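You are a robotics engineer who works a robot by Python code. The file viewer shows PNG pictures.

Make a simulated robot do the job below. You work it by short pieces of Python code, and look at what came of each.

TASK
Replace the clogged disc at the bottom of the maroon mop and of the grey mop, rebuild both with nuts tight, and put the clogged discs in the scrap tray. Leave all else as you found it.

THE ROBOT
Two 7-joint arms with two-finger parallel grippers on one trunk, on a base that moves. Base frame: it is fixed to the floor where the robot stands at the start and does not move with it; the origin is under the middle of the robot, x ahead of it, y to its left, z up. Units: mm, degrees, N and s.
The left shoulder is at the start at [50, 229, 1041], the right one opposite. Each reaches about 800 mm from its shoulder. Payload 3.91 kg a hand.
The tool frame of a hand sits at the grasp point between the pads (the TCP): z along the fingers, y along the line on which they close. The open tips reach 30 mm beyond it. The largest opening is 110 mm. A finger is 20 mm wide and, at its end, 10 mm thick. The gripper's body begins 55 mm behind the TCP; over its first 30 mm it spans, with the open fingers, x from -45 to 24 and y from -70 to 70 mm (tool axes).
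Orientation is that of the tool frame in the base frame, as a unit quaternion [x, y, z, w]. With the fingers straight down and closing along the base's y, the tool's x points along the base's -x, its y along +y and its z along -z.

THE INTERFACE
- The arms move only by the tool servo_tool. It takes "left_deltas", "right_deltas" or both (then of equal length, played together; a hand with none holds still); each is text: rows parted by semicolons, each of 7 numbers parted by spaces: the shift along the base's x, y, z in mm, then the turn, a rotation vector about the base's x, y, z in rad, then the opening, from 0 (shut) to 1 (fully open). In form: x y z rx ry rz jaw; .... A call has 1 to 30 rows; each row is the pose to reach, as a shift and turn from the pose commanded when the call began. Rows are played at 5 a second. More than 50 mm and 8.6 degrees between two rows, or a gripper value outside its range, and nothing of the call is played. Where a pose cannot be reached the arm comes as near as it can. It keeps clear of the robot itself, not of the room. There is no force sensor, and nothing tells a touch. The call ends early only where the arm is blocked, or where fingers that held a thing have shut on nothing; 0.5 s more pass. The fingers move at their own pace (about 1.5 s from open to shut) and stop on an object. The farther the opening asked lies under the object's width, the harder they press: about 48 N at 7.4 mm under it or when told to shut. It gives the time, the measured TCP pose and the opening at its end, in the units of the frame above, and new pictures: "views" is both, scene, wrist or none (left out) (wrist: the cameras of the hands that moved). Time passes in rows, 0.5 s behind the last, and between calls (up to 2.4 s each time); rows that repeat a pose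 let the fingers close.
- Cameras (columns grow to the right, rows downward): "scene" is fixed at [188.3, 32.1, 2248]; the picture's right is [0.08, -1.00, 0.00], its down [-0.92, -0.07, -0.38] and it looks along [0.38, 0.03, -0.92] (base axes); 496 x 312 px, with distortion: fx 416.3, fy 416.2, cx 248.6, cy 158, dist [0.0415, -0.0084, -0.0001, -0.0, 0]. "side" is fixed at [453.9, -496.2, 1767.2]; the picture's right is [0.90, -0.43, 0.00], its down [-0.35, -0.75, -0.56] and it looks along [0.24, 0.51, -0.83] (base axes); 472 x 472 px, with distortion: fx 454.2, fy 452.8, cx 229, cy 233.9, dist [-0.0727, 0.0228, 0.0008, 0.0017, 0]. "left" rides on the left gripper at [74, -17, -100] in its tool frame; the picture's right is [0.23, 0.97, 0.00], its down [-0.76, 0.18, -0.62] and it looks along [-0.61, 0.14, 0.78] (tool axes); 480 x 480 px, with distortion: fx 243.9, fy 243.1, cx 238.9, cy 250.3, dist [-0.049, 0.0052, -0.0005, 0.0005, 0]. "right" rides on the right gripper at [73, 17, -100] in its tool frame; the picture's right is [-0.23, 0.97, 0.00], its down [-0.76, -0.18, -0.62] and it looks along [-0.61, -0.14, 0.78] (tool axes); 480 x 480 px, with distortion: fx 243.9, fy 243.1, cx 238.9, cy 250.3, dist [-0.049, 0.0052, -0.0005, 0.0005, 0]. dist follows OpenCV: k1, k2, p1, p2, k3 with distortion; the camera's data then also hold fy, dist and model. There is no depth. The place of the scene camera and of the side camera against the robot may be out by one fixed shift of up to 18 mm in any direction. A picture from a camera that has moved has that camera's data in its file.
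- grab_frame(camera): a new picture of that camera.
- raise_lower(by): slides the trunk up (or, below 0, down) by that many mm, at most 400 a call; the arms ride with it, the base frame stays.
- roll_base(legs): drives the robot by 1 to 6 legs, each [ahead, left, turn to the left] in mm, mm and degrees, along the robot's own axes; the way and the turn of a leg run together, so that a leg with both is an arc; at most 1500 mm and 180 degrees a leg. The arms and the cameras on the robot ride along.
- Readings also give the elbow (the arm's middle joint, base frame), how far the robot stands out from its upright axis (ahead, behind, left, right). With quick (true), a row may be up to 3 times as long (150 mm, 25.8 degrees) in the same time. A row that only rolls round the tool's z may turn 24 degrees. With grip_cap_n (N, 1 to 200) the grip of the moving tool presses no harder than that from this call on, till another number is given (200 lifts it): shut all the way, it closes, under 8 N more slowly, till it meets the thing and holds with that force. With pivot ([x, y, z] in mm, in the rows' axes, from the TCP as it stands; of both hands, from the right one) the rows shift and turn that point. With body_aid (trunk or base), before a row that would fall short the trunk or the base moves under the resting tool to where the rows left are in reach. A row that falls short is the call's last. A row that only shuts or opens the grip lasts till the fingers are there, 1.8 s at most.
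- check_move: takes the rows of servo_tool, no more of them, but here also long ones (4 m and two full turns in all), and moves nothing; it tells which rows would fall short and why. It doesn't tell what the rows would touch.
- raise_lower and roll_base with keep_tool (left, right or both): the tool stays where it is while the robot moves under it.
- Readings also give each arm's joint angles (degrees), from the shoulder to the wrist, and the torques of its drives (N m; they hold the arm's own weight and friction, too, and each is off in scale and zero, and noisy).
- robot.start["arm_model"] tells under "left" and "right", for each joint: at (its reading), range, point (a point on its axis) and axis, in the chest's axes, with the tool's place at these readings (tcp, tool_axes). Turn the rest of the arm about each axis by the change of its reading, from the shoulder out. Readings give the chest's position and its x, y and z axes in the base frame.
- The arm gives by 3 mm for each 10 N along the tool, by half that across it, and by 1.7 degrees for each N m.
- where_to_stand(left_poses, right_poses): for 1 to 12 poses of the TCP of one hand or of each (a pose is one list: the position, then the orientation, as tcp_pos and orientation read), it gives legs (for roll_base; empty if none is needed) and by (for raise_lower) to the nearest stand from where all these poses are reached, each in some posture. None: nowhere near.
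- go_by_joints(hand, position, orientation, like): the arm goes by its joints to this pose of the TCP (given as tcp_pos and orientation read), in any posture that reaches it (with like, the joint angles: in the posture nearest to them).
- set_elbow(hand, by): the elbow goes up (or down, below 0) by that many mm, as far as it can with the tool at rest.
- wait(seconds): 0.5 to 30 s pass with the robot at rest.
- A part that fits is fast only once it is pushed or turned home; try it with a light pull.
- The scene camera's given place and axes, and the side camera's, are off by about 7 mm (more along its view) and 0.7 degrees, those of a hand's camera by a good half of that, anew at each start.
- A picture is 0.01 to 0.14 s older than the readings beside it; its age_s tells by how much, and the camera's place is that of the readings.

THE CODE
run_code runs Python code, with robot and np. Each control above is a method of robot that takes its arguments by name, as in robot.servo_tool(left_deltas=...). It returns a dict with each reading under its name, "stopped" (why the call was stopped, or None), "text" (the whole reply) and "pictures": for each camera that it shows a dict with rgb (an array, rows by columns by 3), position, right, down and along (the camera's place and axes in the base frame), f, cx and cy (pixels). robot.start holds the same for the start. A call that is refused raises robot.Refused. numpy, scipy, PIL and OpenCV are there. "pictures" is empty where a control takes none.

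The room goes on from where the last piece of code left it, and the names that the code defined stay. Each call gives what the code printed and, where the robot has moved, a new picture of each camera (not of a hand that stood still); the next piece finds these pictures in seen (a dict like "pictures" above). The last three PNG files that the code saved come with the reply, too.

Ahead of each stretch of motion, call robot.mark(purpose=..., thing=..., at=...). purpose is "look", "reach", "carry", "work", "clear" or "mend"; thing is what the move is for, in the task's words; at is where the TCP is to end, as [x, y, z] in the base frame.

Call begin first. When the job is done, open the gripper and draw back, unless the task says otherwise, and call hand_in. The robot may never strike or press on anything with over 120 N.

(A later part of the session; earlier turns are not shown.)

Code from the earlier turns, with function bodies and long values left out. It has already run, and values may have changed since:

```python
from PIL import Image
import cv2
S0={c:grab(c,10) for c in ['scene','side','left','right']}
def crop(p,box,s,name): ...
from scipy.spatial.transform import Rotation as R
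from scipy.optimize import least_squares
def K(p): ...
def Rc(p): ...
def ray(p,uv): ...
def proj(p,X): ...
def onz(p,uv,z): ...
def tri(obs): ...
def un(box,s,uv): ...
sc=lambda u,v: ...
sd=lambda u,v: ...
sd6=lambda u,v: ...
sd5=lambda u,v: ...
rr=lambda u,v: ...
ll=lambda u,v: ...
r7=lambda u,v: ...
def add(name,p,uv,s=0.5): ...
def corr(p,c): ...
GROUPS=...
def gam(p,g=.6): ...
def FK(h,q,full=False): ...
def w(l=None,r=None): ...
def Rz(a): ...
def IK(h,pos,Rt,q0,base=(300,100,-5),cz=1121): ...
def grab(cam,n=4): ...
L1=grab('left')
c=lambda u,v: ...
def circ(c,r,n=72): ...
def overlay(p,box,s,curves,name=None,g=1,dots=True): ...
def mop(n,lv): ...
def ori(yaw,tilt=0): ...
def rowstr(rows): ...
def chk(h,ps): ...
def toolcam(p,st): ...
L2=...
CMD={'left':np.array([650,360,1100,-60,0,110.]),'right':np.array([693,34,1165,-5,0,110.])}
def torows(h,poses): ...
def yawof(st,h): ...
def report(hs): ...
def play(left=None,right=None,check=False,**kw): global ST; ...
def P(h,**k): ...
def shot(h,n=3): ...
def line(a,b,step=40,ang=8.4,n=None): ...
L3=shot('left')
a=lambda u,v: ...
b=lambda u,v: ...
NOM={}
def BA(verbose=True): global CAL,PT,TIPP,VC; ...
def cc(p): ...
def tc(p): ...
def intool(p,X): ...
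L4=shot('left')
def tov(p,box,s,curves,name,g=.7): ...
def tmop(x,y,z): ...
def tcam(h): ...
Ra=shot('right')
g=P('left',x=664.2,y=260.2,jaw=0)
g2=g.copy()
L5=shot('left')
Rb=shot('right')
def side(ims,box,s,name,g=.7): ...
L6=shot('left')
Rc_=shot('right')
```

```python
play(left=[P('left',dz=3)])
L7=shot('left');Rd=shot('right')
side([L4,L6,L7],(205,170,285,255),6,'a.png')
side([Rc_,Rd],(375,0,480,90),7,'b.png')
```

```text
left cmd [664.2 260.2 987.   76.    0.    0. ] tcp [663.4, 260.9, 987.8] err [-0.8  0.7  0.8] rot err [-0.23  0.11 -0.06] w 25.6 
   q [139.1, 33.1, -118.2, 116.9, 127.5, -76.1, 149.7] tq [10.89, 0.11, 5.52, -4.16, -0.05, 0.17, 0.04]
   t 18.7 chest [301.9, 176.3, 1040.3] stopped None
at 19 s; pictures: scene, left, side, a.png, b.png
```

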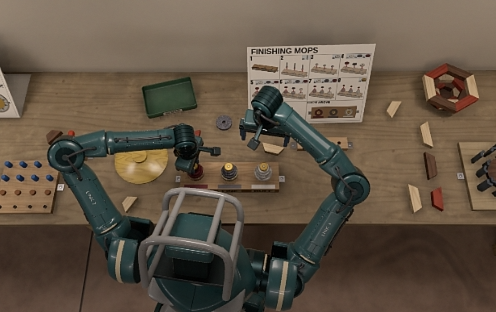

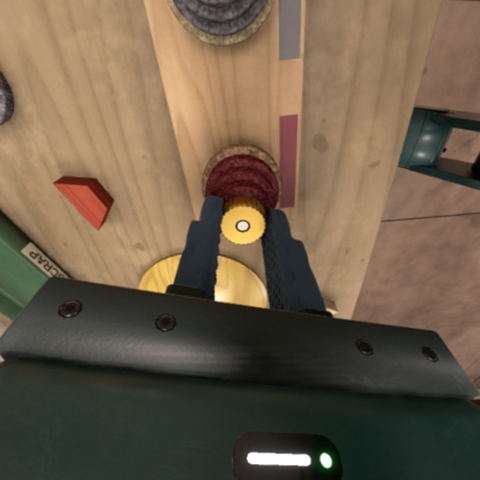

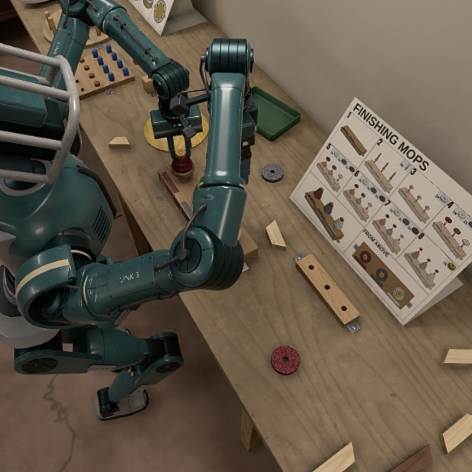

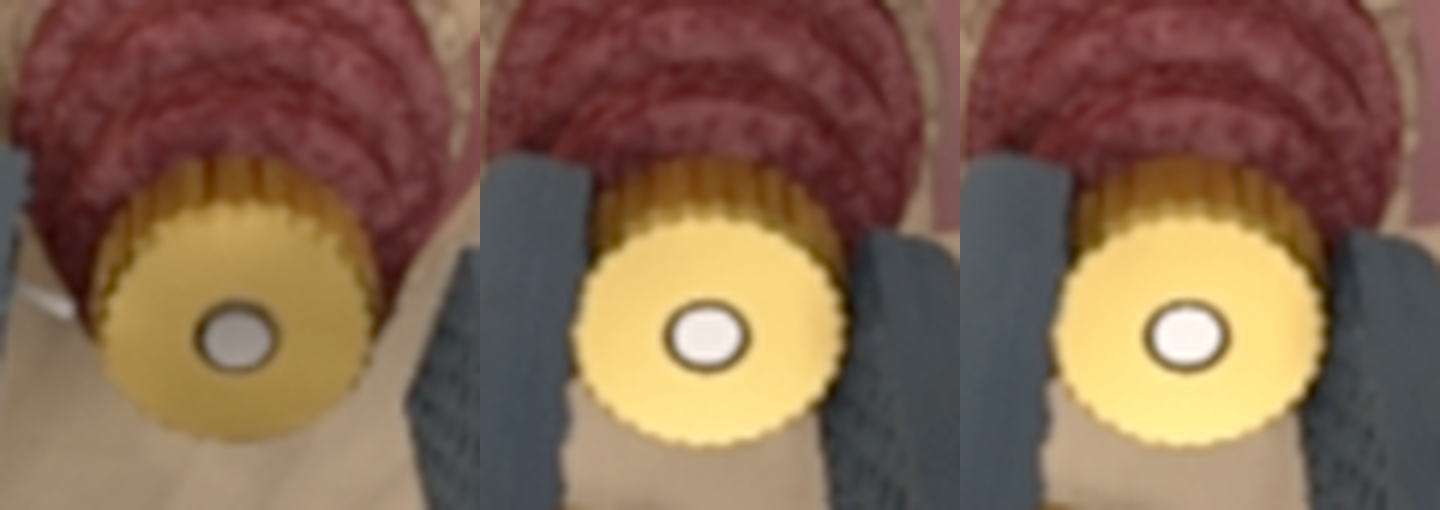

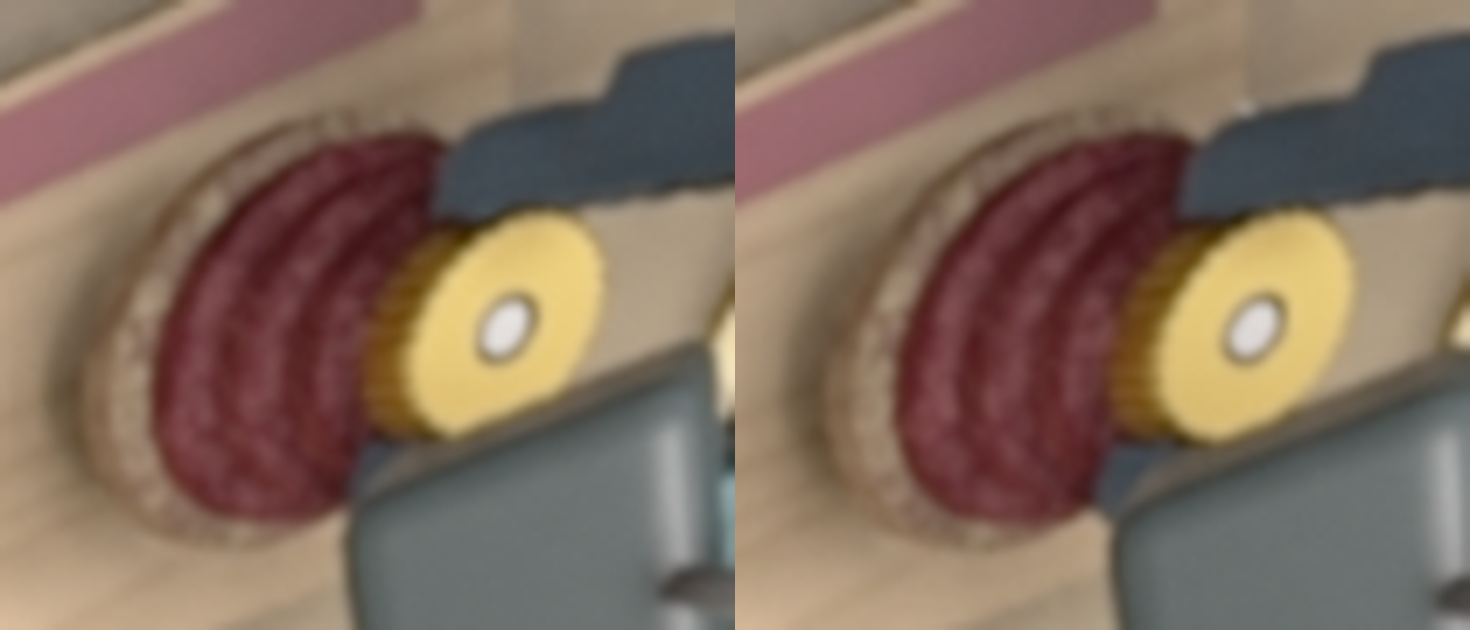

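```python
a=P('left',z=983.7); b=a.copy(); b[5]=37; c=b.copy(); c[3]=-250
play(left=[a,b]+line(b,c,ang=23.5))
L8=shot('left')
g=P('left',jaw=0); e=g.copy(); e[3]=86; e[2]+=3.2
play(left=[g]+line(g,e,ang=22.5))
L9=shot('left');Re=shot('right')
side([L4,L8,L9],(205,170,285,255),6,'a.png')
side([Rc_,Re],(375,0,480,90),7,'b.png')
```

```text
left cmd [ 664.2  260.2  983.7 -250.     0.    37. ] tcp [664.8, 258.8, 983.8] err [ 0.6 -1.4  0.1] rot err [ 0.16  0.03 -0.3 ] w 37.0 
   q [102.2, 37.1, -77.1, 117.4, 108.3, -103.2, -162.0] tq [10.99, -0.33, 5.6, -1.81, -0.02, -0.01, 0.08]
   t 22.6 chest [301.1, 176.0, 1041.2] stopped None
left cmd [664.2 260.2 986.9  86.    0.    0. ] tcp [665.9, 259.8, 983.8] err [ 1.7 -0.4 -3.1] rot err [0.01 0.16 0.19] w 25.9 
   q [140.2, 32.5, -119.9, 117.1, 128.2, -74.8, 158.9] tq [12.06, -0.12, 5.65, -4.25, -0.07, 0.05, 0.13]
   t 26.5 chest [302.6, 175.5, 1040.3] stopped None
at 26 s; pictures: scene, left, side, a.png, b.png
```

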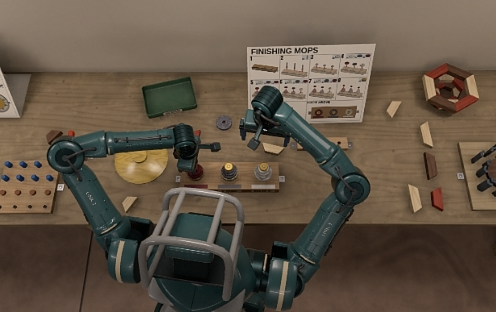

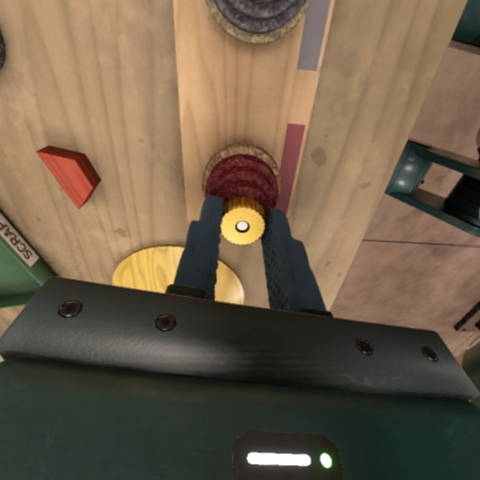

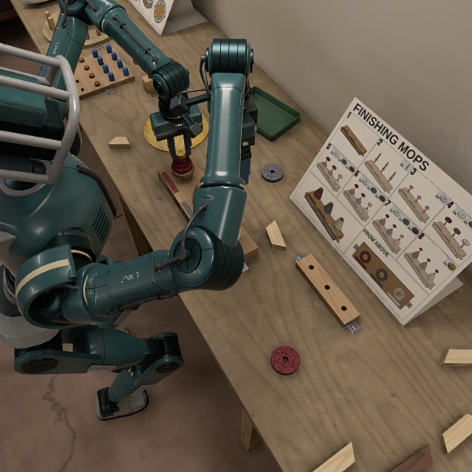

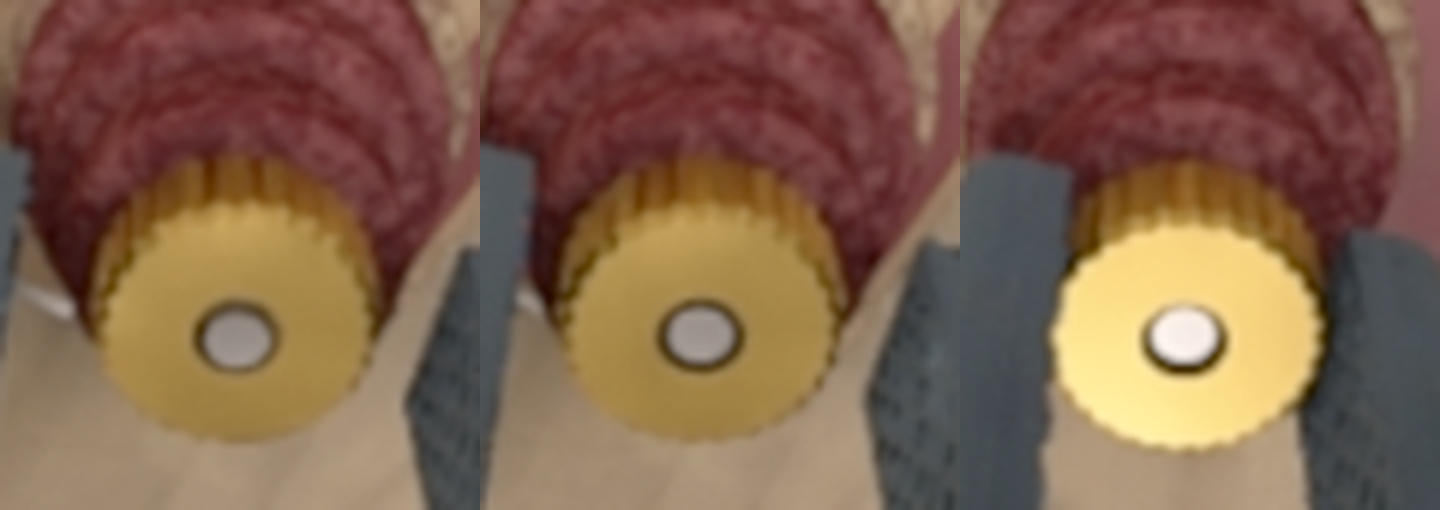

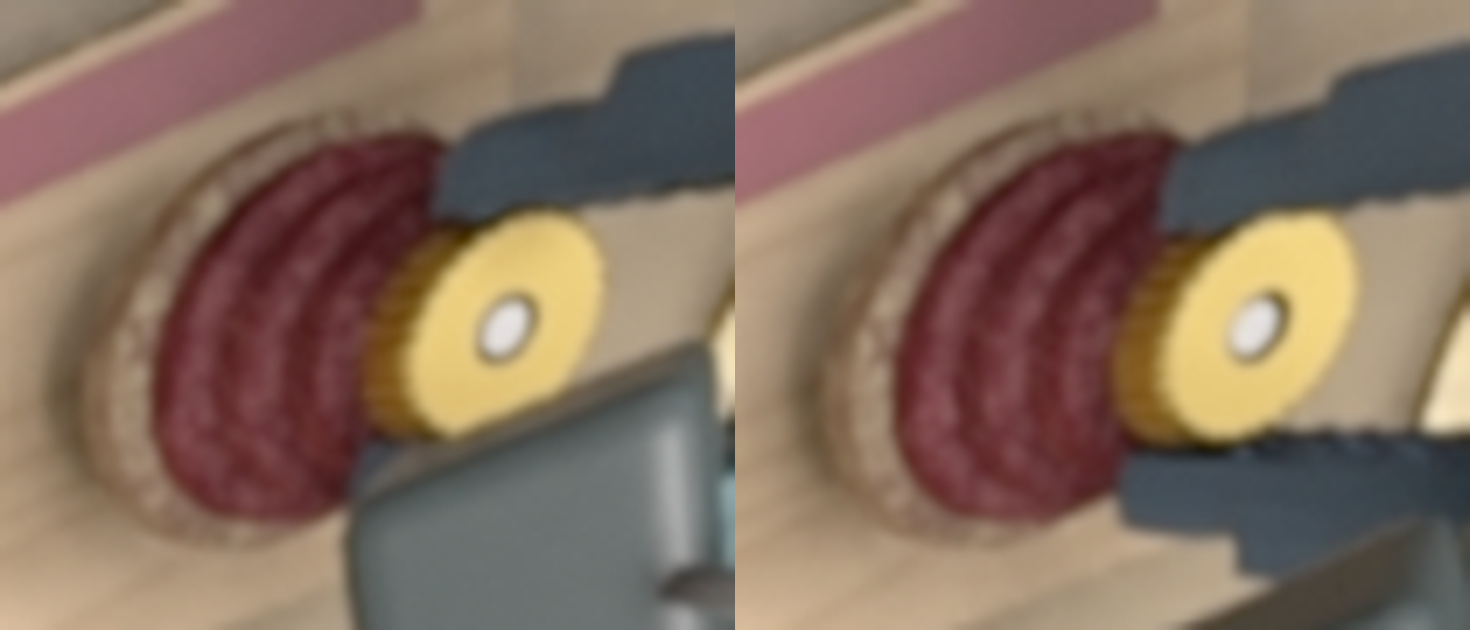

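```python
def shift(a,b,box):
    A=cv2.cvtColor(a['rgb'],cv2.COLOR_RGB2GRAY).astype(np.float32);B=cv2.cvtColor(b['rgb'],cv2.COLOR_RGB2GRAY).astype(np.float32)
    f=lambda I:(lambda L:cv2.GaussianBlur(L,(0,0),.6)-cv2.GaussianBlur(L,(0,0),3))(np.log(I+10))
    A=f(A);B=f(B);W=np.array([[1,0,box[0]],[0,1,box[1]]],np.float32)
    cc_,W=cv2.findTransformECC(A[box[1]:box[3],box[0]:box[2]].copy(),B,W,cv2.MOTION_TRANSLATION,(3,100,1e-6),None,1)
    return W[:,2]-box[:2]
def lift(p): return shift(Rc_,p,(388,30,415,75))-shift(Rc_,p,(345,10,385,45))
print(lift(Ra),lift(Rd),lift(Re))
TURN=660
def stroke(h,lo,hi,back=1.9,rise=3.1):
    global TURN
    a=P(h,dz=-back); b=a.copy(); b[5]=37; c=b.copy(); c[3]=lo
    play(**{h:[a,b]+line(b,c,ang=23.5)})
    s=shot(h)
    g=P(h,jaw=0); e=g.copy(); e[3]=hi; e[2]+=rise
    play(**{h:[g]+line(g,e,ang=23)}); TURN+=hi-lo
    return s,shot(h)
L10,L11=stroke('left',-250,86);Rf=shot('right');print(TURN,lift(Rf))
side([L8,L10,L11],(205,170,285,255),6,'a.png')
side([Rc_,Rf],(375,0,480,90),7,'b.png')
```

```text
[ 0.37 -0.52] [ 1.24 -0.  ] [0.83 0.04]
left cmd [ 664.2  260.2  985.  -250.     0.    37. ] tcp [664.4, 262.2, 984.9] err [ 0.2  2.  -0.1] rot err [ 0.23  0.12 -0.05] w 36.6 
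   q [102.4, 37.3, -77.0, 117.2, 108.6, -103.5, -162.1] tq [10.8, 0.44, 5.74, -1.6, 0.09, 0.15, 0.14]
   t 30.5 chest [302.3, 175.4, 1040.8] stopped None
left cmd [664.2 260.2 988.1  86.    0.    0. ] tcp [664.1, 260.4, 987.3] err [-0.1  0.2 -0.8] rot err [-0.07  0.41  0.03] w 25.3 
   q [140.0, 32.7, -119.7, 116.9, 128.2, -75.3, 158.7] tq [11.42, -0.01, 5.72, -5.8, -0.39, 0.11, 0.16]
   t 34.6 chest [301.9, 174.6, 1041.0] stopped None
996 [0.24 0.48]
at 35 s; pictures: scene, side, a.png, b.png
```

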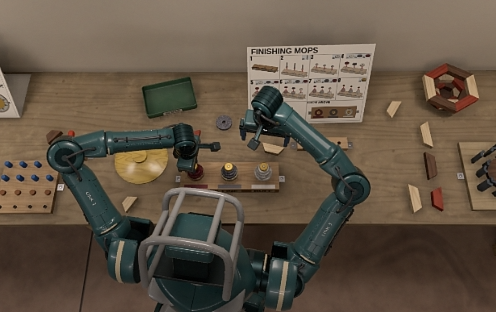

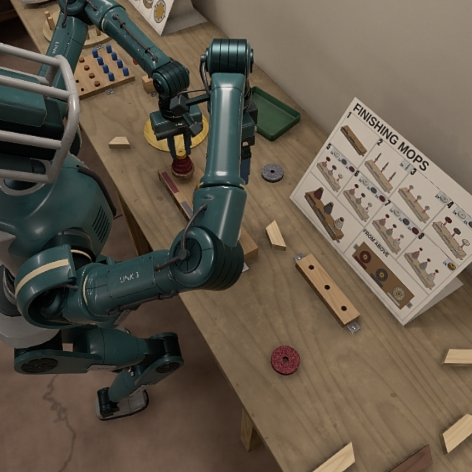

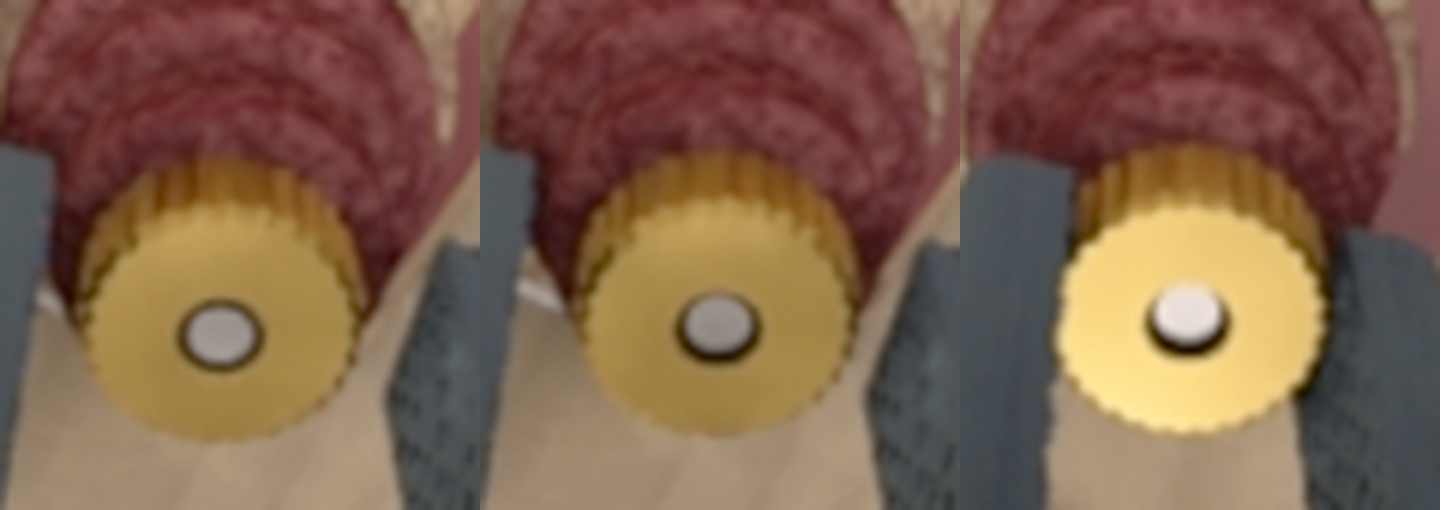

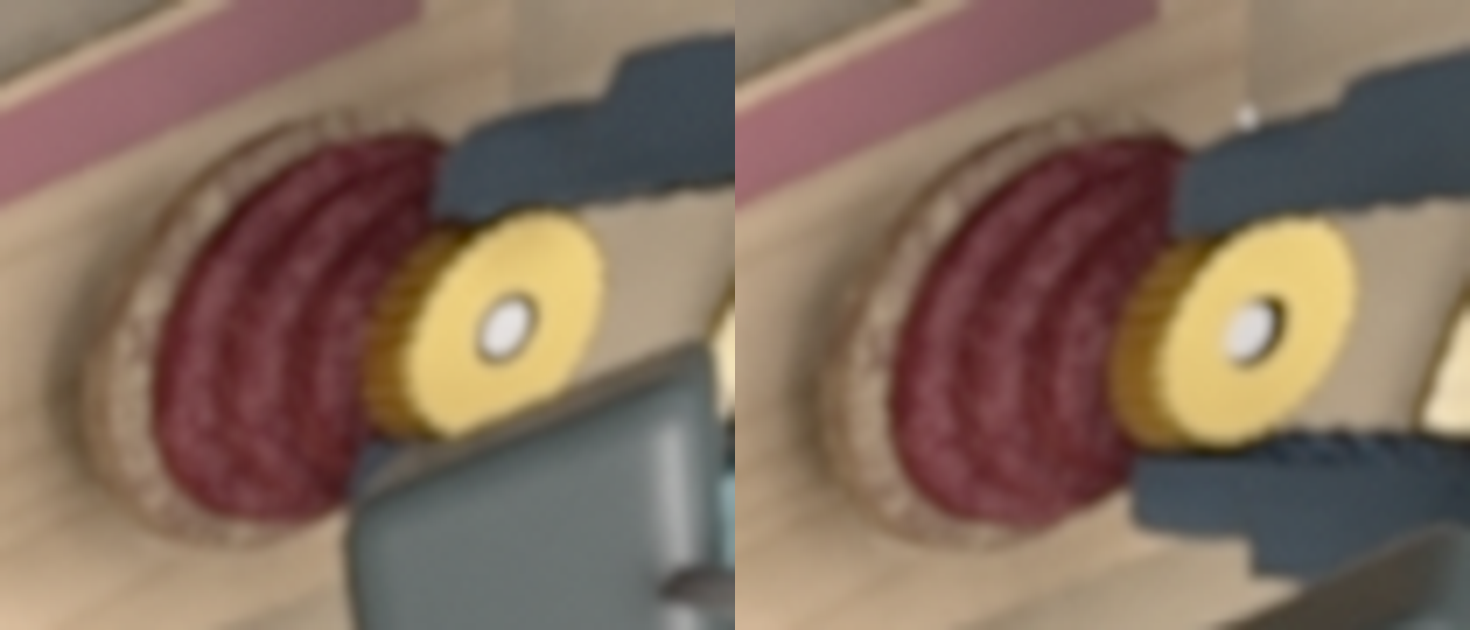

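```python
L12,L13=stroke('left',-250,86,back=2.4);Rf=shot('right');print(TURN,lift(Rf))
side([L11,L12,L13],(205,170,285,255),5,'a.png')
```

```text
left cmd [ 664.2  260.2  985.7 -250.     0.    37. ] tcp [664.9, 260.6, 986.1] err [0.7 0.4 0.4] rot err [ 0.12 -0.23 -0.05] w 37.2 
   q [101.6, 37.0, -76.1, 117.2, 108.2, -104.0, -161.7] tq [11.38, -0.17, 5.52, -1.31, -0.01, 0.06, 0.12]
   t 38.6 chest [301.8, 175.6, 1039.7] stopped None
left cmd [664.2 260.2 988.8  86.    0.    0. ] tcp [663.7, 260.3, 988.1] err [-0.5  0.1 -0.7] rot err [0.09 0.24 0.11] w 25.2 
   q [139.8, 32.6, -119.3, 117.1, 128.0, -75.3, 159.2] tq [12.15, 0.24, 5.68, -4.66, -0.04, 0.12, 0.16]
   t 42.7 chest [301.6, 176.0, 1040.3] stopped None
1332 [0.56 0.24]
at 43 s; pictures: scene, side, a.png
```

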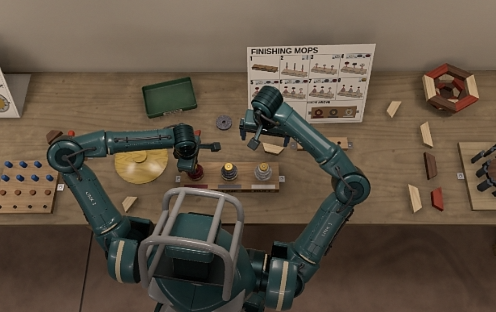

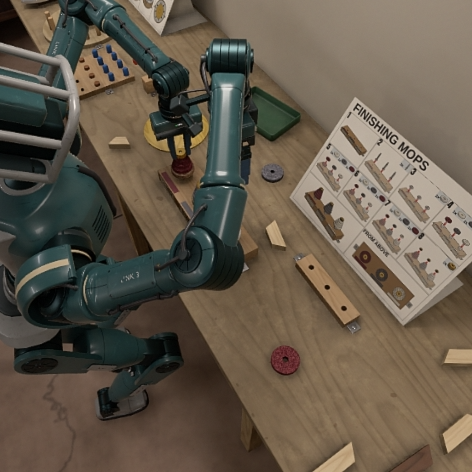

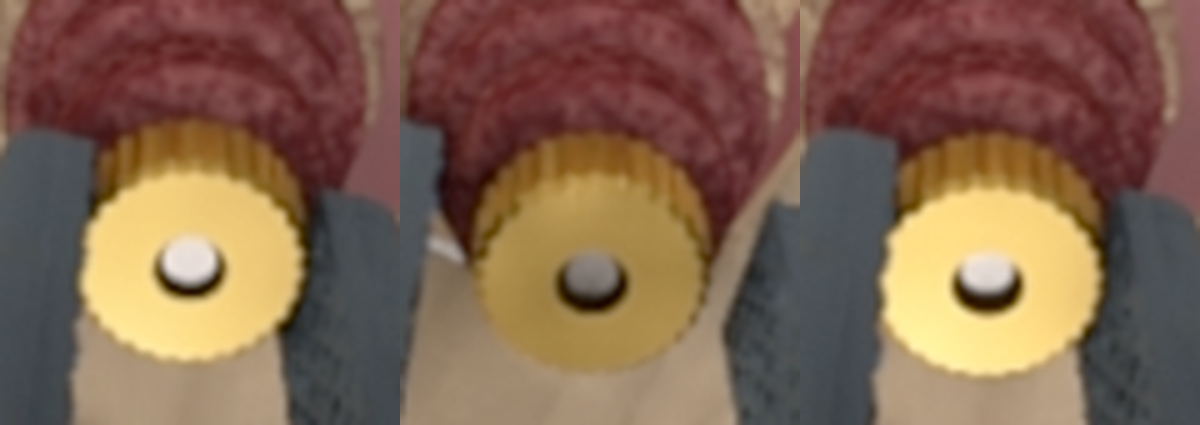

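```python
def crescent(p):
    I=cv2.resize(p['rgb'][205:245,228:258,0].astype(np.float32),None,fx=8,fy=8,interpolation=cv2.INTER_CUBIC)
    sub=cv2.GaussianBlur(I,(0,0),10)[120:260,70:170]; y,x=np.unravel_index(sub.argmin(),sub.shape); y+=120
    W=I[y-30:y+10,40:200]; d=np.clip(np.median(I[y+40:y+55,90:150])*.7-W,0,None).sum(0); x=int((d*np.arange(40,200)).sum()/d.sum())
    pr=I[:,x-6:x+7].mean(1); y=120+pr[120:260].argmin(); lo=pr[y]; hi=pr[y:y+50].max(); up=pr[y-50:y].max()
    b=y+np.argmax(pr[y:]>(lo+hi)/2); a=y-np.argmax(pr[y::-1]>(lo+up)/2)
    return (228+(x+.5)/8-.5,205+(b+.5)/8-.5,(b-a)/8)
L14,L15=stroke('left',-250,86,back=1.9);Rf=shot('right');print(TURN,lift(Rf))
for p in(L6,L9,L11,L13,L15): print(crescent(p))
side([L13,L14,L15],(205,170,285,255),5,'a.png')
```

```text
left cmd [ 664.2  260.2  986.9 -250.     0.    37. ] tcp [665.1, 260.6, 987.1] err [0.9 0.4 0.2] rot err [-0.07 -0.09 -0.21] w 37.0 
   q [102.1, 37.1, -76.4, 116.9, 108.5, -103.7, -162.1] tq [11.03, -0.16, 5.68, -1.49, -0.04, 0.06, 0.08]
   t 46.7 chest [301.3, 175.8, 1040.3] stopped None
left cmd [664.2 260.2 990.   86.    0.    0. ] tcp [663.8, 260.0, 990.5] err [-0.4 -0.2  0.5] rot err [-0.01 -0.16  0.19] w 25.5 
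   q [140.7, 32.4, -119.6, 117.0, 128.4, -75.2, 159.1] tq [9.97, 0.03, 4.82, -3.35, -0.05, 0.09, 0.03]
   t 50.8 chest [301.4, 176.6, 1040.5] stopped None
1668 [ 0.46 -0.56]
(241.0625, np.float64(231.9375), np.float64(2.25))
(242.0625, np.float64(232.3125), np.float64(2.5))
(242.5625, np.float64(229.3125), np.float64(3.25))
(242.0625, np.float64(232.4375), np.float64(4.75))
(242.0625, np.float64(232.3125), np.float64(11.125))
at 51 s; pictures: scene, side, a.png
```

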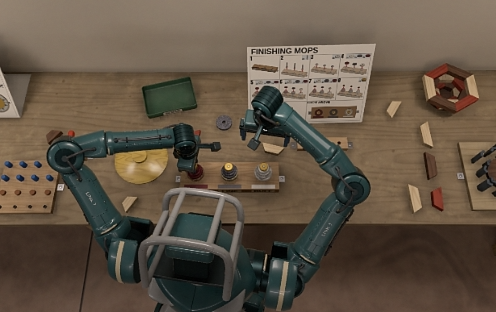

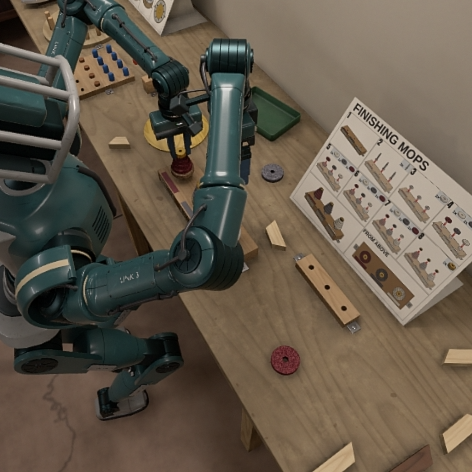

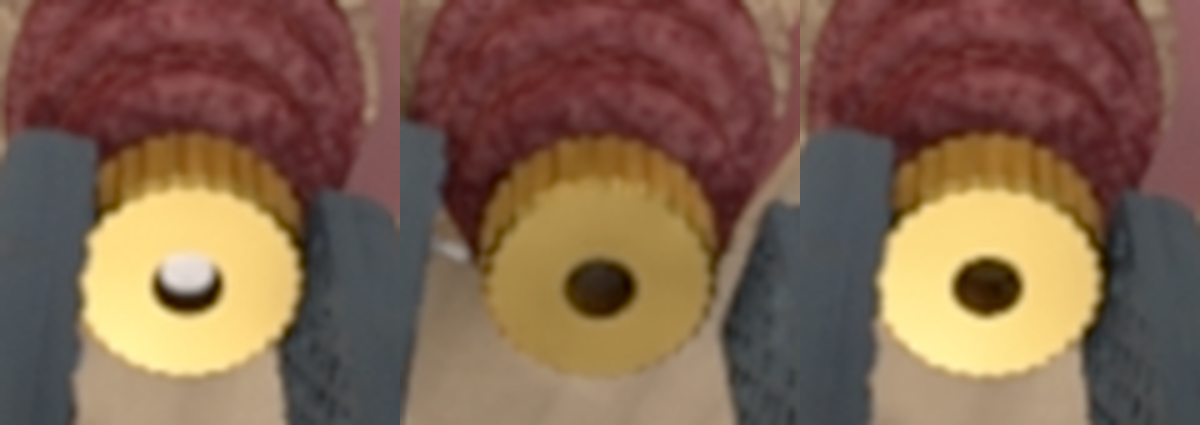

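```python
def gap(p,ref): return shift(ref,p,(220,150,268,190))-shift(ref,p,(226,234,260,250))*0.85
for p in(L11,L13,L15): print(gap(p,L9),shift(L9,p,(220,150,268,190)),shift(L9,p,(226,234,260,250)))
for p in(L10,L12,L14): print(gap(p,L8))
side([L12,L14,L15],(228,212,258,242),14,'a.png',.4)
side([Rc_,Rf],(375,0,480,90),7,'b.png')
```

```text
Traceback (most recent call last):
  File "code26", line 2, in <module>
    for p in(L11,L13,L15): print(gap(p,L9),shift(L9,p,(220,150,268,190)),shift(L9,p,(226,234,260,250)))
                                 ~~~^^^^^^
  File "code26", line 1, in gap
    def gap(p,ref): return shift(ref,p,(220,150,268,190))-shift(ref,p,(226,234,260,250))*0.85
                           ~~~~~^^^^^^^^^^^^^^^^^^^^^^^^^
  File "code23", line 6, in shift
    cc_,W=cv2.findTransformECC(A[box[1]:box[3],box[0]:box[2]].copy(),B,W,cv2.MOTION_TRANSLATION,(3,100,1e-6),None,1)
          ~~~~~~~~~~~~~~~~~~~~^^^^^^^^^^^^^^^^^^^^^^^^^^^^^^^^^^^^^^^^^^^^^^^^^^^^^^^^^^^^^^^^^^^^^^^^^^^^^^^^^^^^^^
cv2.error: OpenCV(4.12.0) /io/opencv/modules/video/src/ecc.cpp:589: error: (-7:Iterations do not converge) The algorithm stopped before its convergence. The correlation is going to be minimized. Images may be uncorrelated or non-overlapped in function 'findTransformECC'
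at 51 s; pictures: none, as the robot has not moved
```

```python
def shift(a,b,box,m=7,s=6):
    def f(p,bx):
        L=np.log(cv2.cvtColor(p['rgb'],cv2.COLOR_RGB2GRAY).astype(np.float32)+10); L=cv2.GaussianBlur(L,(0,0),.5)-cv2.GaussianBlur(L,(0,0),3)
        return cv2.resize(L[bx[1]:bx[3],bx[0]:bx[2]],None,fx=s,fy=s,interpolation=cv2.INTER_CUBIC)
    r=cv2.matchTemplate(f(b,(box[0]-m,box[1]-m,box[2]+m,box[3]+m)),f(a,box),cv2.TM_CCOEFF_NORMED)
    y,x=np.unravel_index(r.argmax(),r.shape); return np.array([x/s-m,y/s-m])
for p in(L11,L13,L15): print(gap(p,L9),shift(L9,p,(220,150,268,190)),shift(L9,p,(226,234,260,250)))
for p in(L10,L12,L14): print(gap(p,L8))
side([L12,L14,L15],(228,212,258,242),14,'a.png',.4)
side([Rc_,Rf],(375,0,480,90),7,'b.png')
```

```text
[-0.76 -0.57] [-0.33 -2.83] [ 0.5  -2.67]
[-1.36 -1.62] [-1.5  -1.33] [-0.17  0.33]
[-0.17 -1.76] [-0.17 -1.33] [0.  0.5]
[-1.1  -0.65]
[-1.87 -1.85]
[-0.29 -2.2 ]
at 51 s; pictures: a.png, b.png
```

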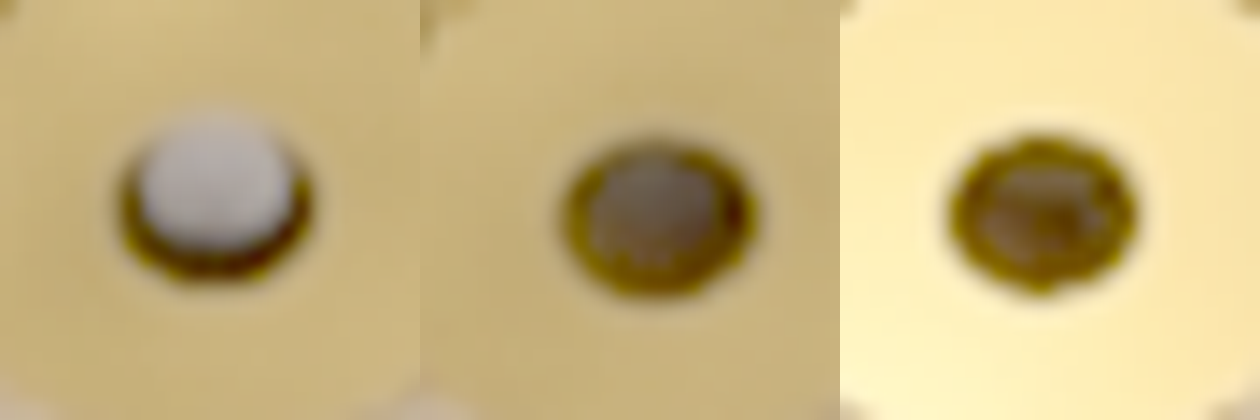

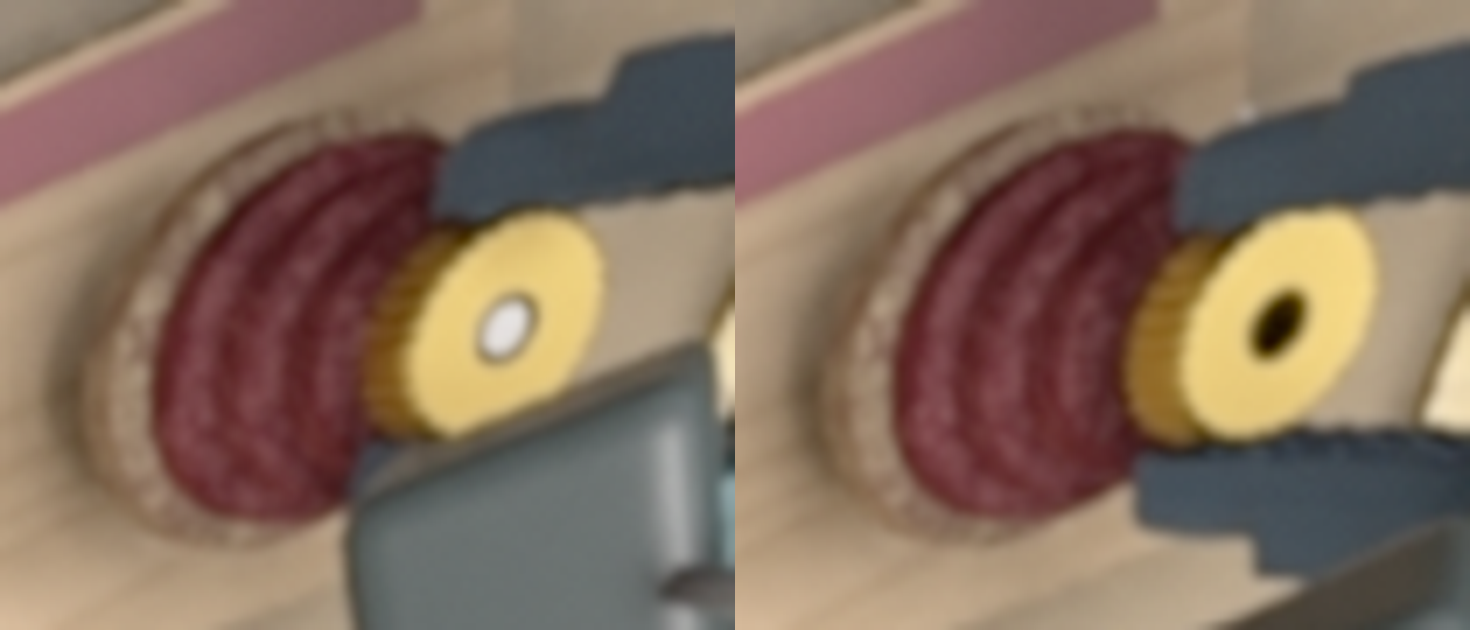

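```python
L16,L17=stroke('left',-250,86,back=1.9);Rf=shot('right');print(TURN,lift(Rf),gap(L16,L8),gap(L17,L9))
side([L15,L16,L17],(195,135,295,255),4.5,'a.png')
```

```text
left cmd [ 664.2  260.2  988.1 -250.     0.    37. ] tcp [663.5, 258.7, 988.6] err [-0.7 -1.5  0.5] rot err [ 0.    0.   -0.37] w 36.3 
   q [101.0, 36.8, -74.9, 117.0, 108.3, -104.9, -161.8] tq [11.21, -0.2, 5.44, -1.8, -0.04, -0.01, 0.08]
   t 54.9 chest [301.4, 176.5, 1040.2] stopped None
left cmd [664.2 260.2 991.2  86.    0.    0. ] tcp [665.6, 259.6, 989.9] err [ 1.4 -0.6 -1.3] rot err [ 0.01  0.16 -0.13] w 25.9 
   q [140.3, 32.5, -119.4, 116.6, 128.5, -75.7, 158.6] tq [9.7, 0.17, 5.06, -3.48, -0.03, 0.03, 0.03]
   t 58.9 chest [301.4, 176.5, 1040.7] stopped None
2004 [ 0.67 -0.17] [-1.99 -2.32] [ 0.69 -1.39]
at 59 s; pictures: scene, side, a.png
```

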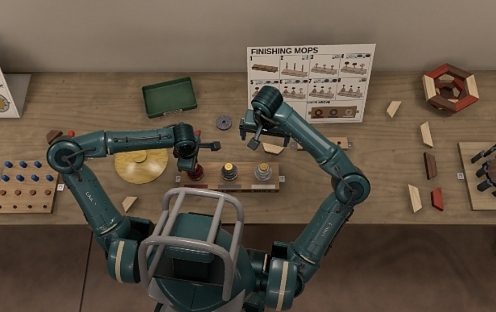

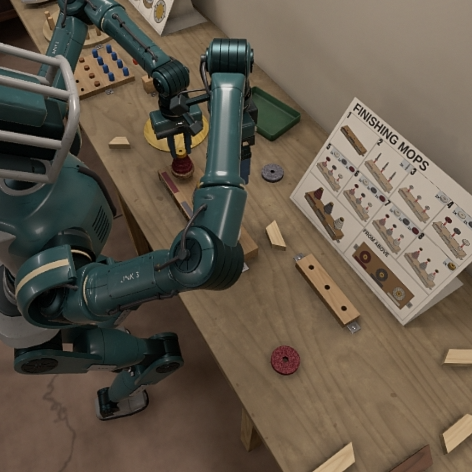

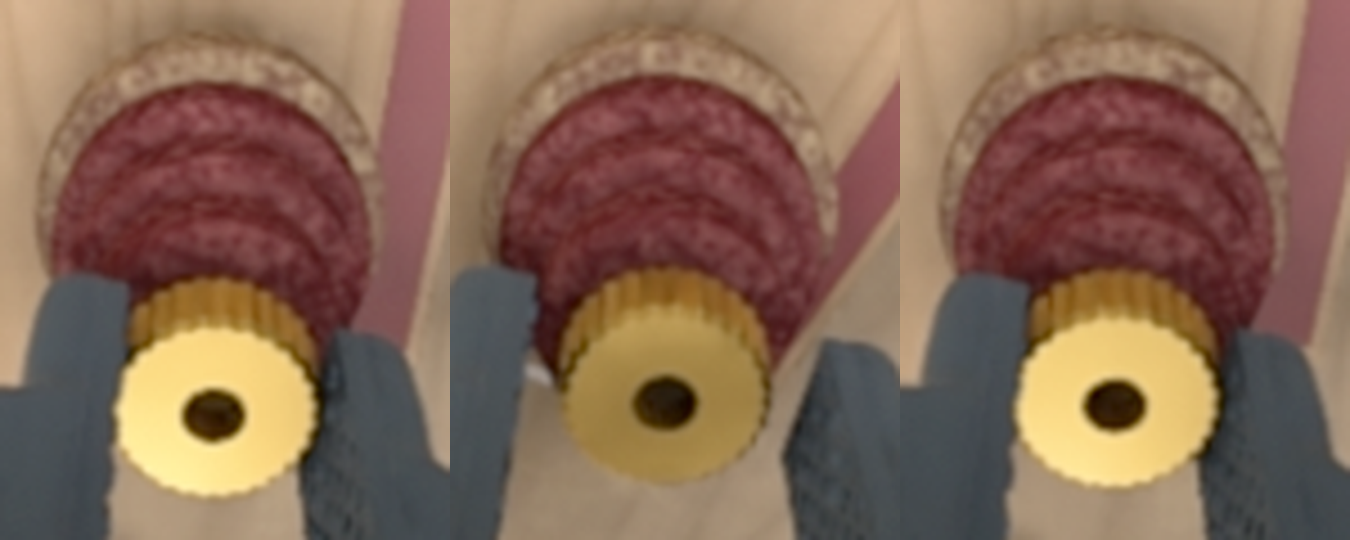

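```python
play(left=[P('left',dz=2),P('left',dz=4)])
L18=shot('left');Rg=shot('right');print(lift(Rg),gap(L18,L17))
side([L17,L18],(195,135,295,255),4.5,'a.png');side([Rf,Rg],(375,0,480,90),6,'b.png')
```

```text
left cmd [664.2 260.2 995.2  86.    0.    0. ] tcp [663.9, 259.7, 994.1] err [-0.3 -0.5 -1.1] rot err [ 0.    0.   -0.21] w 25.9 
   q [140.6, 32.6, -119.0, 116.2, 128.9, -76.3, 158.3] tq [10.39, -0.1, 5.04, -4.1, 0.15, -0.01, 0.05]
   t 59.6 chest [301.4, 176.5, 1040.7] stopped None
[ 0.5  -0.17] [ 0.   -1.67]
at 60 s; pictures: scene, left, side, a.png, b.png
```

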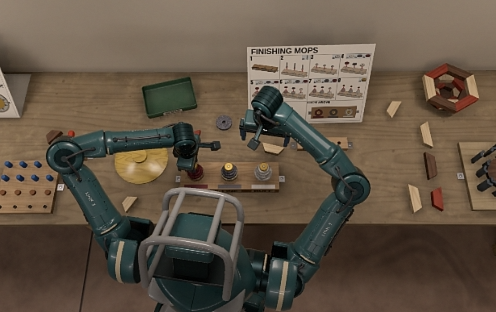

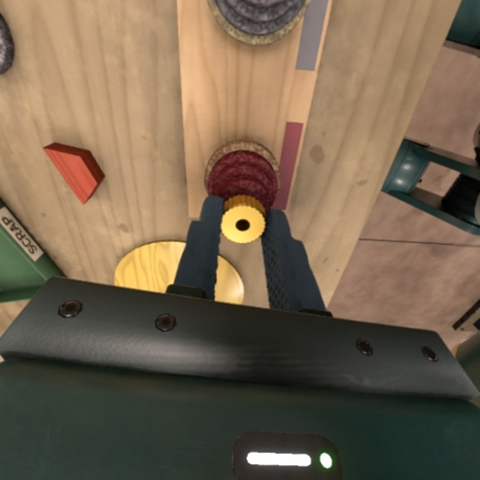

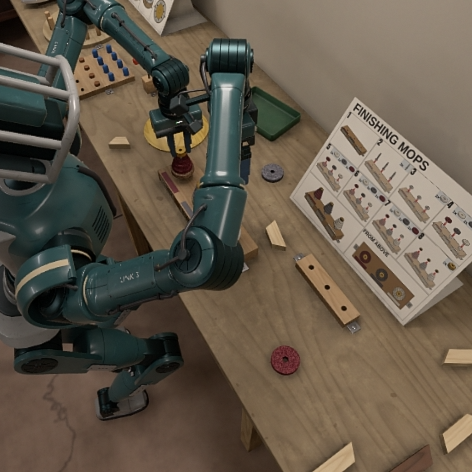

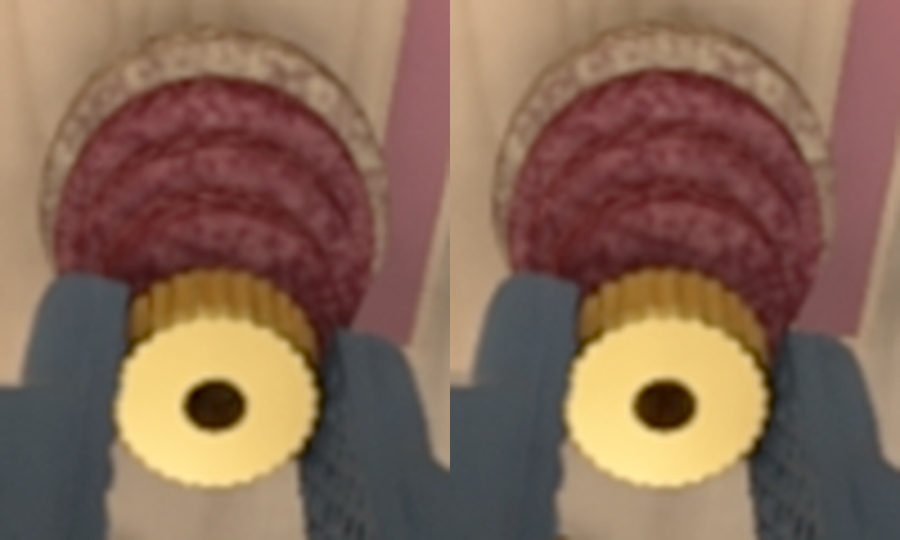

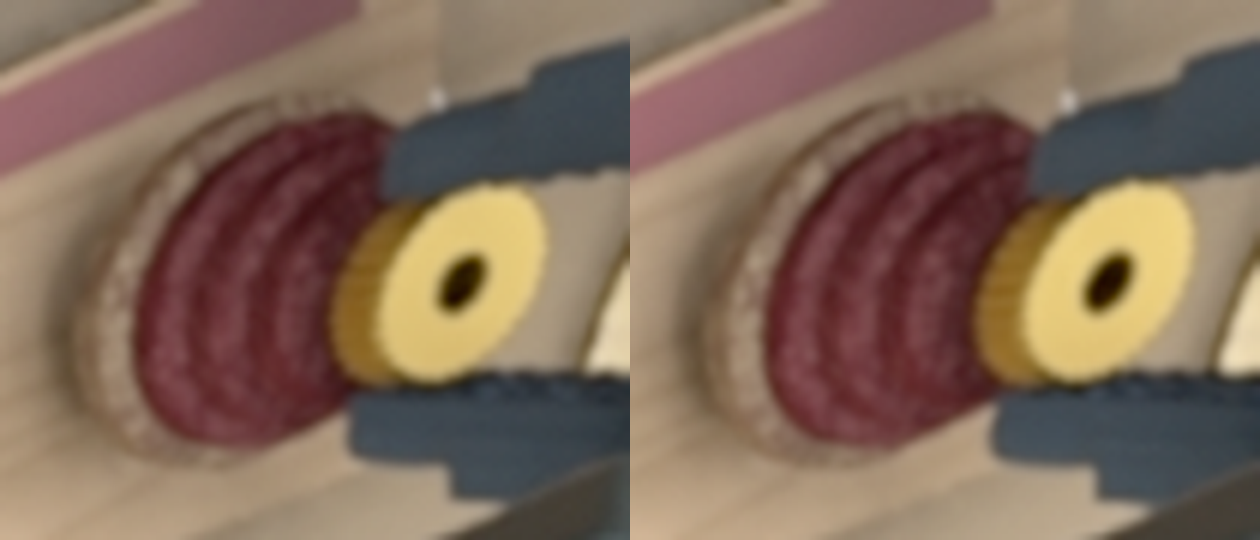

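```python
from scipy.ndimage import map_coordinates
# ideal rack model
ang=np.arctan2(*(PT['cornerFR']-PT['cornerFL']+PT['cornerBR']-PT['cornerBL']+PT['wFR']-PT['mFL']+PT['wBR']-PT['mBL'])[[0,1]]*[1,-1])
RK0=np.mean([PT[k] for k in('cornerFR','cornerFL','cornerBR','cornerBL')],0); RKR=Rz(np.degrees(ang)).as_matrix()
for k in GROUPS[0]+['nutM','nutG','nutW']: print(k,RKR.T@(PT[k]-RK0))
print(np.degrees(ang),RK0)
Cs=cc(S0['scene'])
for n,uv in dict(red1=sc(115,182),red2=sc(213,150),red3=sc(203,200),red4=sc(160,212),tan1=sc(585,225),tan2=sc(603,280),lidR=(168,158),lidC=(141,158),poster=sc(505,120)).items(): print(n,onz(Cs,uv,850))
print('poster top',tri([(Cs,(247,47)),(cc(S0['side']),sd5(375,35))]))
for uv in [(142,87),(190,77),(197,105),(147,116)]: print('tray',onz(Cs,uv,864))
```

```text
mFL [-46.48 154.82   0.05]
mBL [-33.22 154.54   0.07]
mFR [-46.79  75.2    0.13]
mBR [-33.32  75.22   0.18]
gFL [-47.08  40.1    0.06]
gBL [-33.54  39.93   0.08]
gFR [-47.09 -39.59   0.02]
gBR [-33.35 -39.85   0.05]
wFL [-46.6  -74.82  -0.01]
wBL [-33.34 -74.84   0.05]
wFR [ -47.36 -155.02    0.05]
wBR [ -32.79 -154.94    0.03]
cornerFR [ -49.68 -169.36    0.  ]
cornerBR [  49.91 -169.92    0.05]
cornerFL [-49.84 169.8   -0.23]
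cornerBL [ 49.61 169.48   0.18]
nutM [ -0.2  114.94  86.1 ]
nutG [-0.61  0.01 86.1 ]
nutW [  -0.19 -114.91   86.12]
4.856917760776232 [672.38 145.31 875.48]
red1 [823.7  329.74 850.  ]
red2 [850.21 272.97 850.  ]
red3 [816.12 274.75 850.  ]
red4 [805.98 299.71 850.  ]
tan1 [818.61  41.91 850.  ]
tan2 [783.3   28.56 850.  ]
lidR [728.47 372.82 850.  ]
lidC [720.55 468.65 850.  ]
poster [885.51  96.13 850.  ]
poster top (array([1037.39,  114.07, 1106.12]), [0.1, 0.1])
tray [1003.62  512.68  864.  ]
tray [1063.31  337.46  864.  ]
tray [943.9  294.93 864.  ]
tray [882.51 472.4  864.  ]
at 60 s; pictures: none, as the robot has not moved
```

```python
def rk(x,y,z=0): return RK0+RKR@np.array([x,y,z])
MOP={'M':rk(0,115,86.1),'G':rk(0,0,86.1),'W':rk(0,-115,86.1)}
EP=[];EN=[];EK=[]
def rect(x0,x1,y0,y1,k):
    for y in np.arange(y0+3,y1-2,4):
        EP.append(rk(x0,y));EN.append(RKR@[-1,0,0]);EP.append(rk(x1,y));EN.append(RKR@[1,0,0]);EK.extend([k,k])
    for x in np.arange(x0+2.5,x1-2,1.5 if k!='r' else 3):
        EP.append(rk(x,y0));EN.append(RKR@[0,-1,0]);EP.append(rk(x,y1));EN.append(RKR@[0,1,0]);EK.extend([k,k])
rect(-50,50,-170,170,'r');rect(-47,-33,75,155,'m');rect(-47,-33,-40,40,'g');rect(-47,-33,-155,-75,'w')
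EP=np.array(EP);EN=np.array(EN);EK=np.array(EK)
def camfromtool(h,T,Rt):
    t=tcam(h);q=dict(t);M=Rt.as_matrix();q['position']=T+M@t['position']
    for k in('right','down','along'): q[k]=M@t[k]
    return q
def loc(p,dbg=None):
    h=p['cam'];c=p['cmd'];T0=c[:3].copy();R0=ori(c[3],c[4]);I=p['rgb'].astype(float);x=np.zeros(6)
    cam=lambda x:camfromtool(h,T0+x[:3],R.from_rotvec(x[3:],degrees=True)*R0)
    for it,rng in enumerate((5,2.5,1.6)):
        q=cam(x);uv=proj(q,EP);tg=proj(q,EP+np.cross(EN,[0,0,1])*.1)-uv;n=np.c_[tg[:,1],-tg[:,0]];n/=np.linalg.norm(n,axis=1)[:,None]
        n*=np.sign(((proj(q,EP+EN*.1)-uv)*n).sum(1))[:,None]
        vb=(272+uv[:,0]*.11) if h=='left' else (325-uv[:,0]*.115)
        cz=(EP-q['position'])@Rc(q).T
        ok=(uv[:,0]>7)&(uv[:,0]<472)&(uv[:,1]>7)&(uv[:,1]<vb-10)&(np.abs(cz[:,:2]).max(1)<1.2*cz[:,2])
        for m in MOP.values():
            for dz,rad in[(0,17),(12,21),(24,25),(36,29),(48,33),(60,33)]:
                z=m[2]-dz;s=(z-EP[:,2])/(q['position'][2]-EP[:,2]);Q=EP+(q['position']-EP)*s[:,None];ok&=np.linalg.norm(Q[:,:2]-m[:2],axis=1)>rad
        s=np.arange(-rng-1,rng+1.01,.1);G=uv[:,None,:]+s[None,:,None]*n[:,None,:]
        pr=np.stack([map_coordinates(I[...,k],[G[...,1],G[...,0]],order=3,mode='nearest') for k in range(3)],-1)
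        d=pr[:,20:]-pr[:,:-20];g=np.linalg.norm(d,axis=-1)
        sg=np.where(np.isin(EK,['m','g']),1,-1)[:,None]; g=g*((d.sum(-1)*sg)>0)
        j=g.argmax(1);ii=np.arange(len(j));ok&=(j>0)&(j<g.shape[1]-1)&(g.max(1)>18)
        tg=uv+n*s[10:-10][j][:,None]
        wood=lambda c:(c[:,0]>c[:,1]*1.05)&(c[:,1]>c[:,2]*1.1)
        col=lambda u:np.stack([map_coordinates(I[...,k],[u[:,1],u[:,0]],order=1,mode='nearest') for k in range(3)],-1)
        ok&=wood(col(tg+n*1.3))&((EK!='r')|wood(col(tg-n*1.3)))&(col(tg-n*2)[:,0]>85)
        def f(x): return np.r_[((proj(cam(x),EP[ok])-tg[ok])*n[ok]).sum(1)/.4,x[:3]/2,x[3:]/.15]
        sol=least_squares(f,x,loss='cauchy' if it else 'soft_l1');x=sol.x
    p['T']=T0+x[:3];p['R']=R.from_rotvec(x[3:],degrees=True)*R0;p['w']=cam(x)
    if dbg:
        im=cv2.resize(p['rgb'],None,fx=2.5,fy=2.5,interpolation=cv2.INTER_CUBIC)
        for u in proj(p['w'],EP[ok]): cv2.circle(im,tuple(np.round((u+.5)*2.5-.5).astype(int).tolist()),1,(0,255,0),-1)
        Image.fromarray(im[:800]).save(dbg)
    return x,int(ok.sum()),round(float(np.median(np.abs(sol.fun[:-6]))*.4),2)
for i in range(3,19): p=globals()[f'L{i}'];print(i,p['cmd'][2:4],loc(p,'a.png' if i==18 else None))
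for p in(Ra,Rf,Rg): print(loc(p))
```

```text
3 [1012. -215.] (array([-0.58, -1.16,  0.17,  0.31,  0.61, -0.06]), 136, 0.1)
4 [ 982.5 -248. ] (array([-0.8 , -0.15,  0.47, -0.02,  0.04,  0.38]), 112, 0.2)
5 [ 982.5 -184. ] (array([-1.08, -0.94, -0.11,  0.59,  0.03, -0.34]), 123, 0.1)
6 [984.  76.] (array([-1.38, -0.86, -0.51,  0.04,  0.  ,  0.03]), 133, 0.19)
7 [987.  76.] (array([-1.48, -1.32, -0.22, -0.06, -0.01,  0.15]), 136, 0.19)
8 [ 983.7 -250. ] (array([-1.63, -1.03,  0.9 , -0.04,  0.06,  0.17]), 115, 0.2)
9 [986.9  86. ] (array([-1.4 , -0.83, -1.07, -0.01,  0.03, -0.24]), 128, 0.2)
10 [ 985. -250.] (array([-0.5 , -0.19,  1.64, -0.01,  0.04,  0.2 ]), 115, 0.2)
11 [988.1  86. ] (array([-1.13, -0.2 , -0.57, -0.04,  0.08, -0.11]), 131, 0.19)
12 [ 985.7 -250. ] (array([-0.79, -0.64,  0.43, -0.06,  0.03,  0.8 ]), 115, 0.11)
13 [988.8  86. ] (array([-1.6 , -0.91, -1.2 ,  0.  ,  0.05, -0.24]), 131, 0.19)
14 [ 986.9 -250. ] (array([ 0.14, -0.61,  0.08, -0.08,  0.04,  1.18]), 114, 0.2)
15 [990.  86.] (array([-1.61, -1.57,  0.19, -0.1 ,  0.07, -0.04]), 131, 0.19)
16 [ 988.1 -250. ] (array([-1.89, -0.4 ,  1.07, -0.1 ,  0.05,  0.37]), 116, 0.2)
17 [991.2  86. ] (array([-0.79, -0.64, -0.57, -0.02,  0.06,  0.15]), 129, 0.19)
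18 [995.2  86. ] (array([-0.93, -0.97, -0.48,  0.01,  0.04, -0.08]), 133, 0.11)
(array([-7.61, -0.35,  0.85,  0.07, -1.3 , -0.13]), 280, 0.1)
(array([-7.75, -0.21,  0.75,  0.07, -1.35, -0.13]), 293, 0.1)
(array([-7.52, -0.48,  0.67,  0.1 , -1.29, -0.12]), 294, 0.1)
at 60 s; pictures: a.png
```

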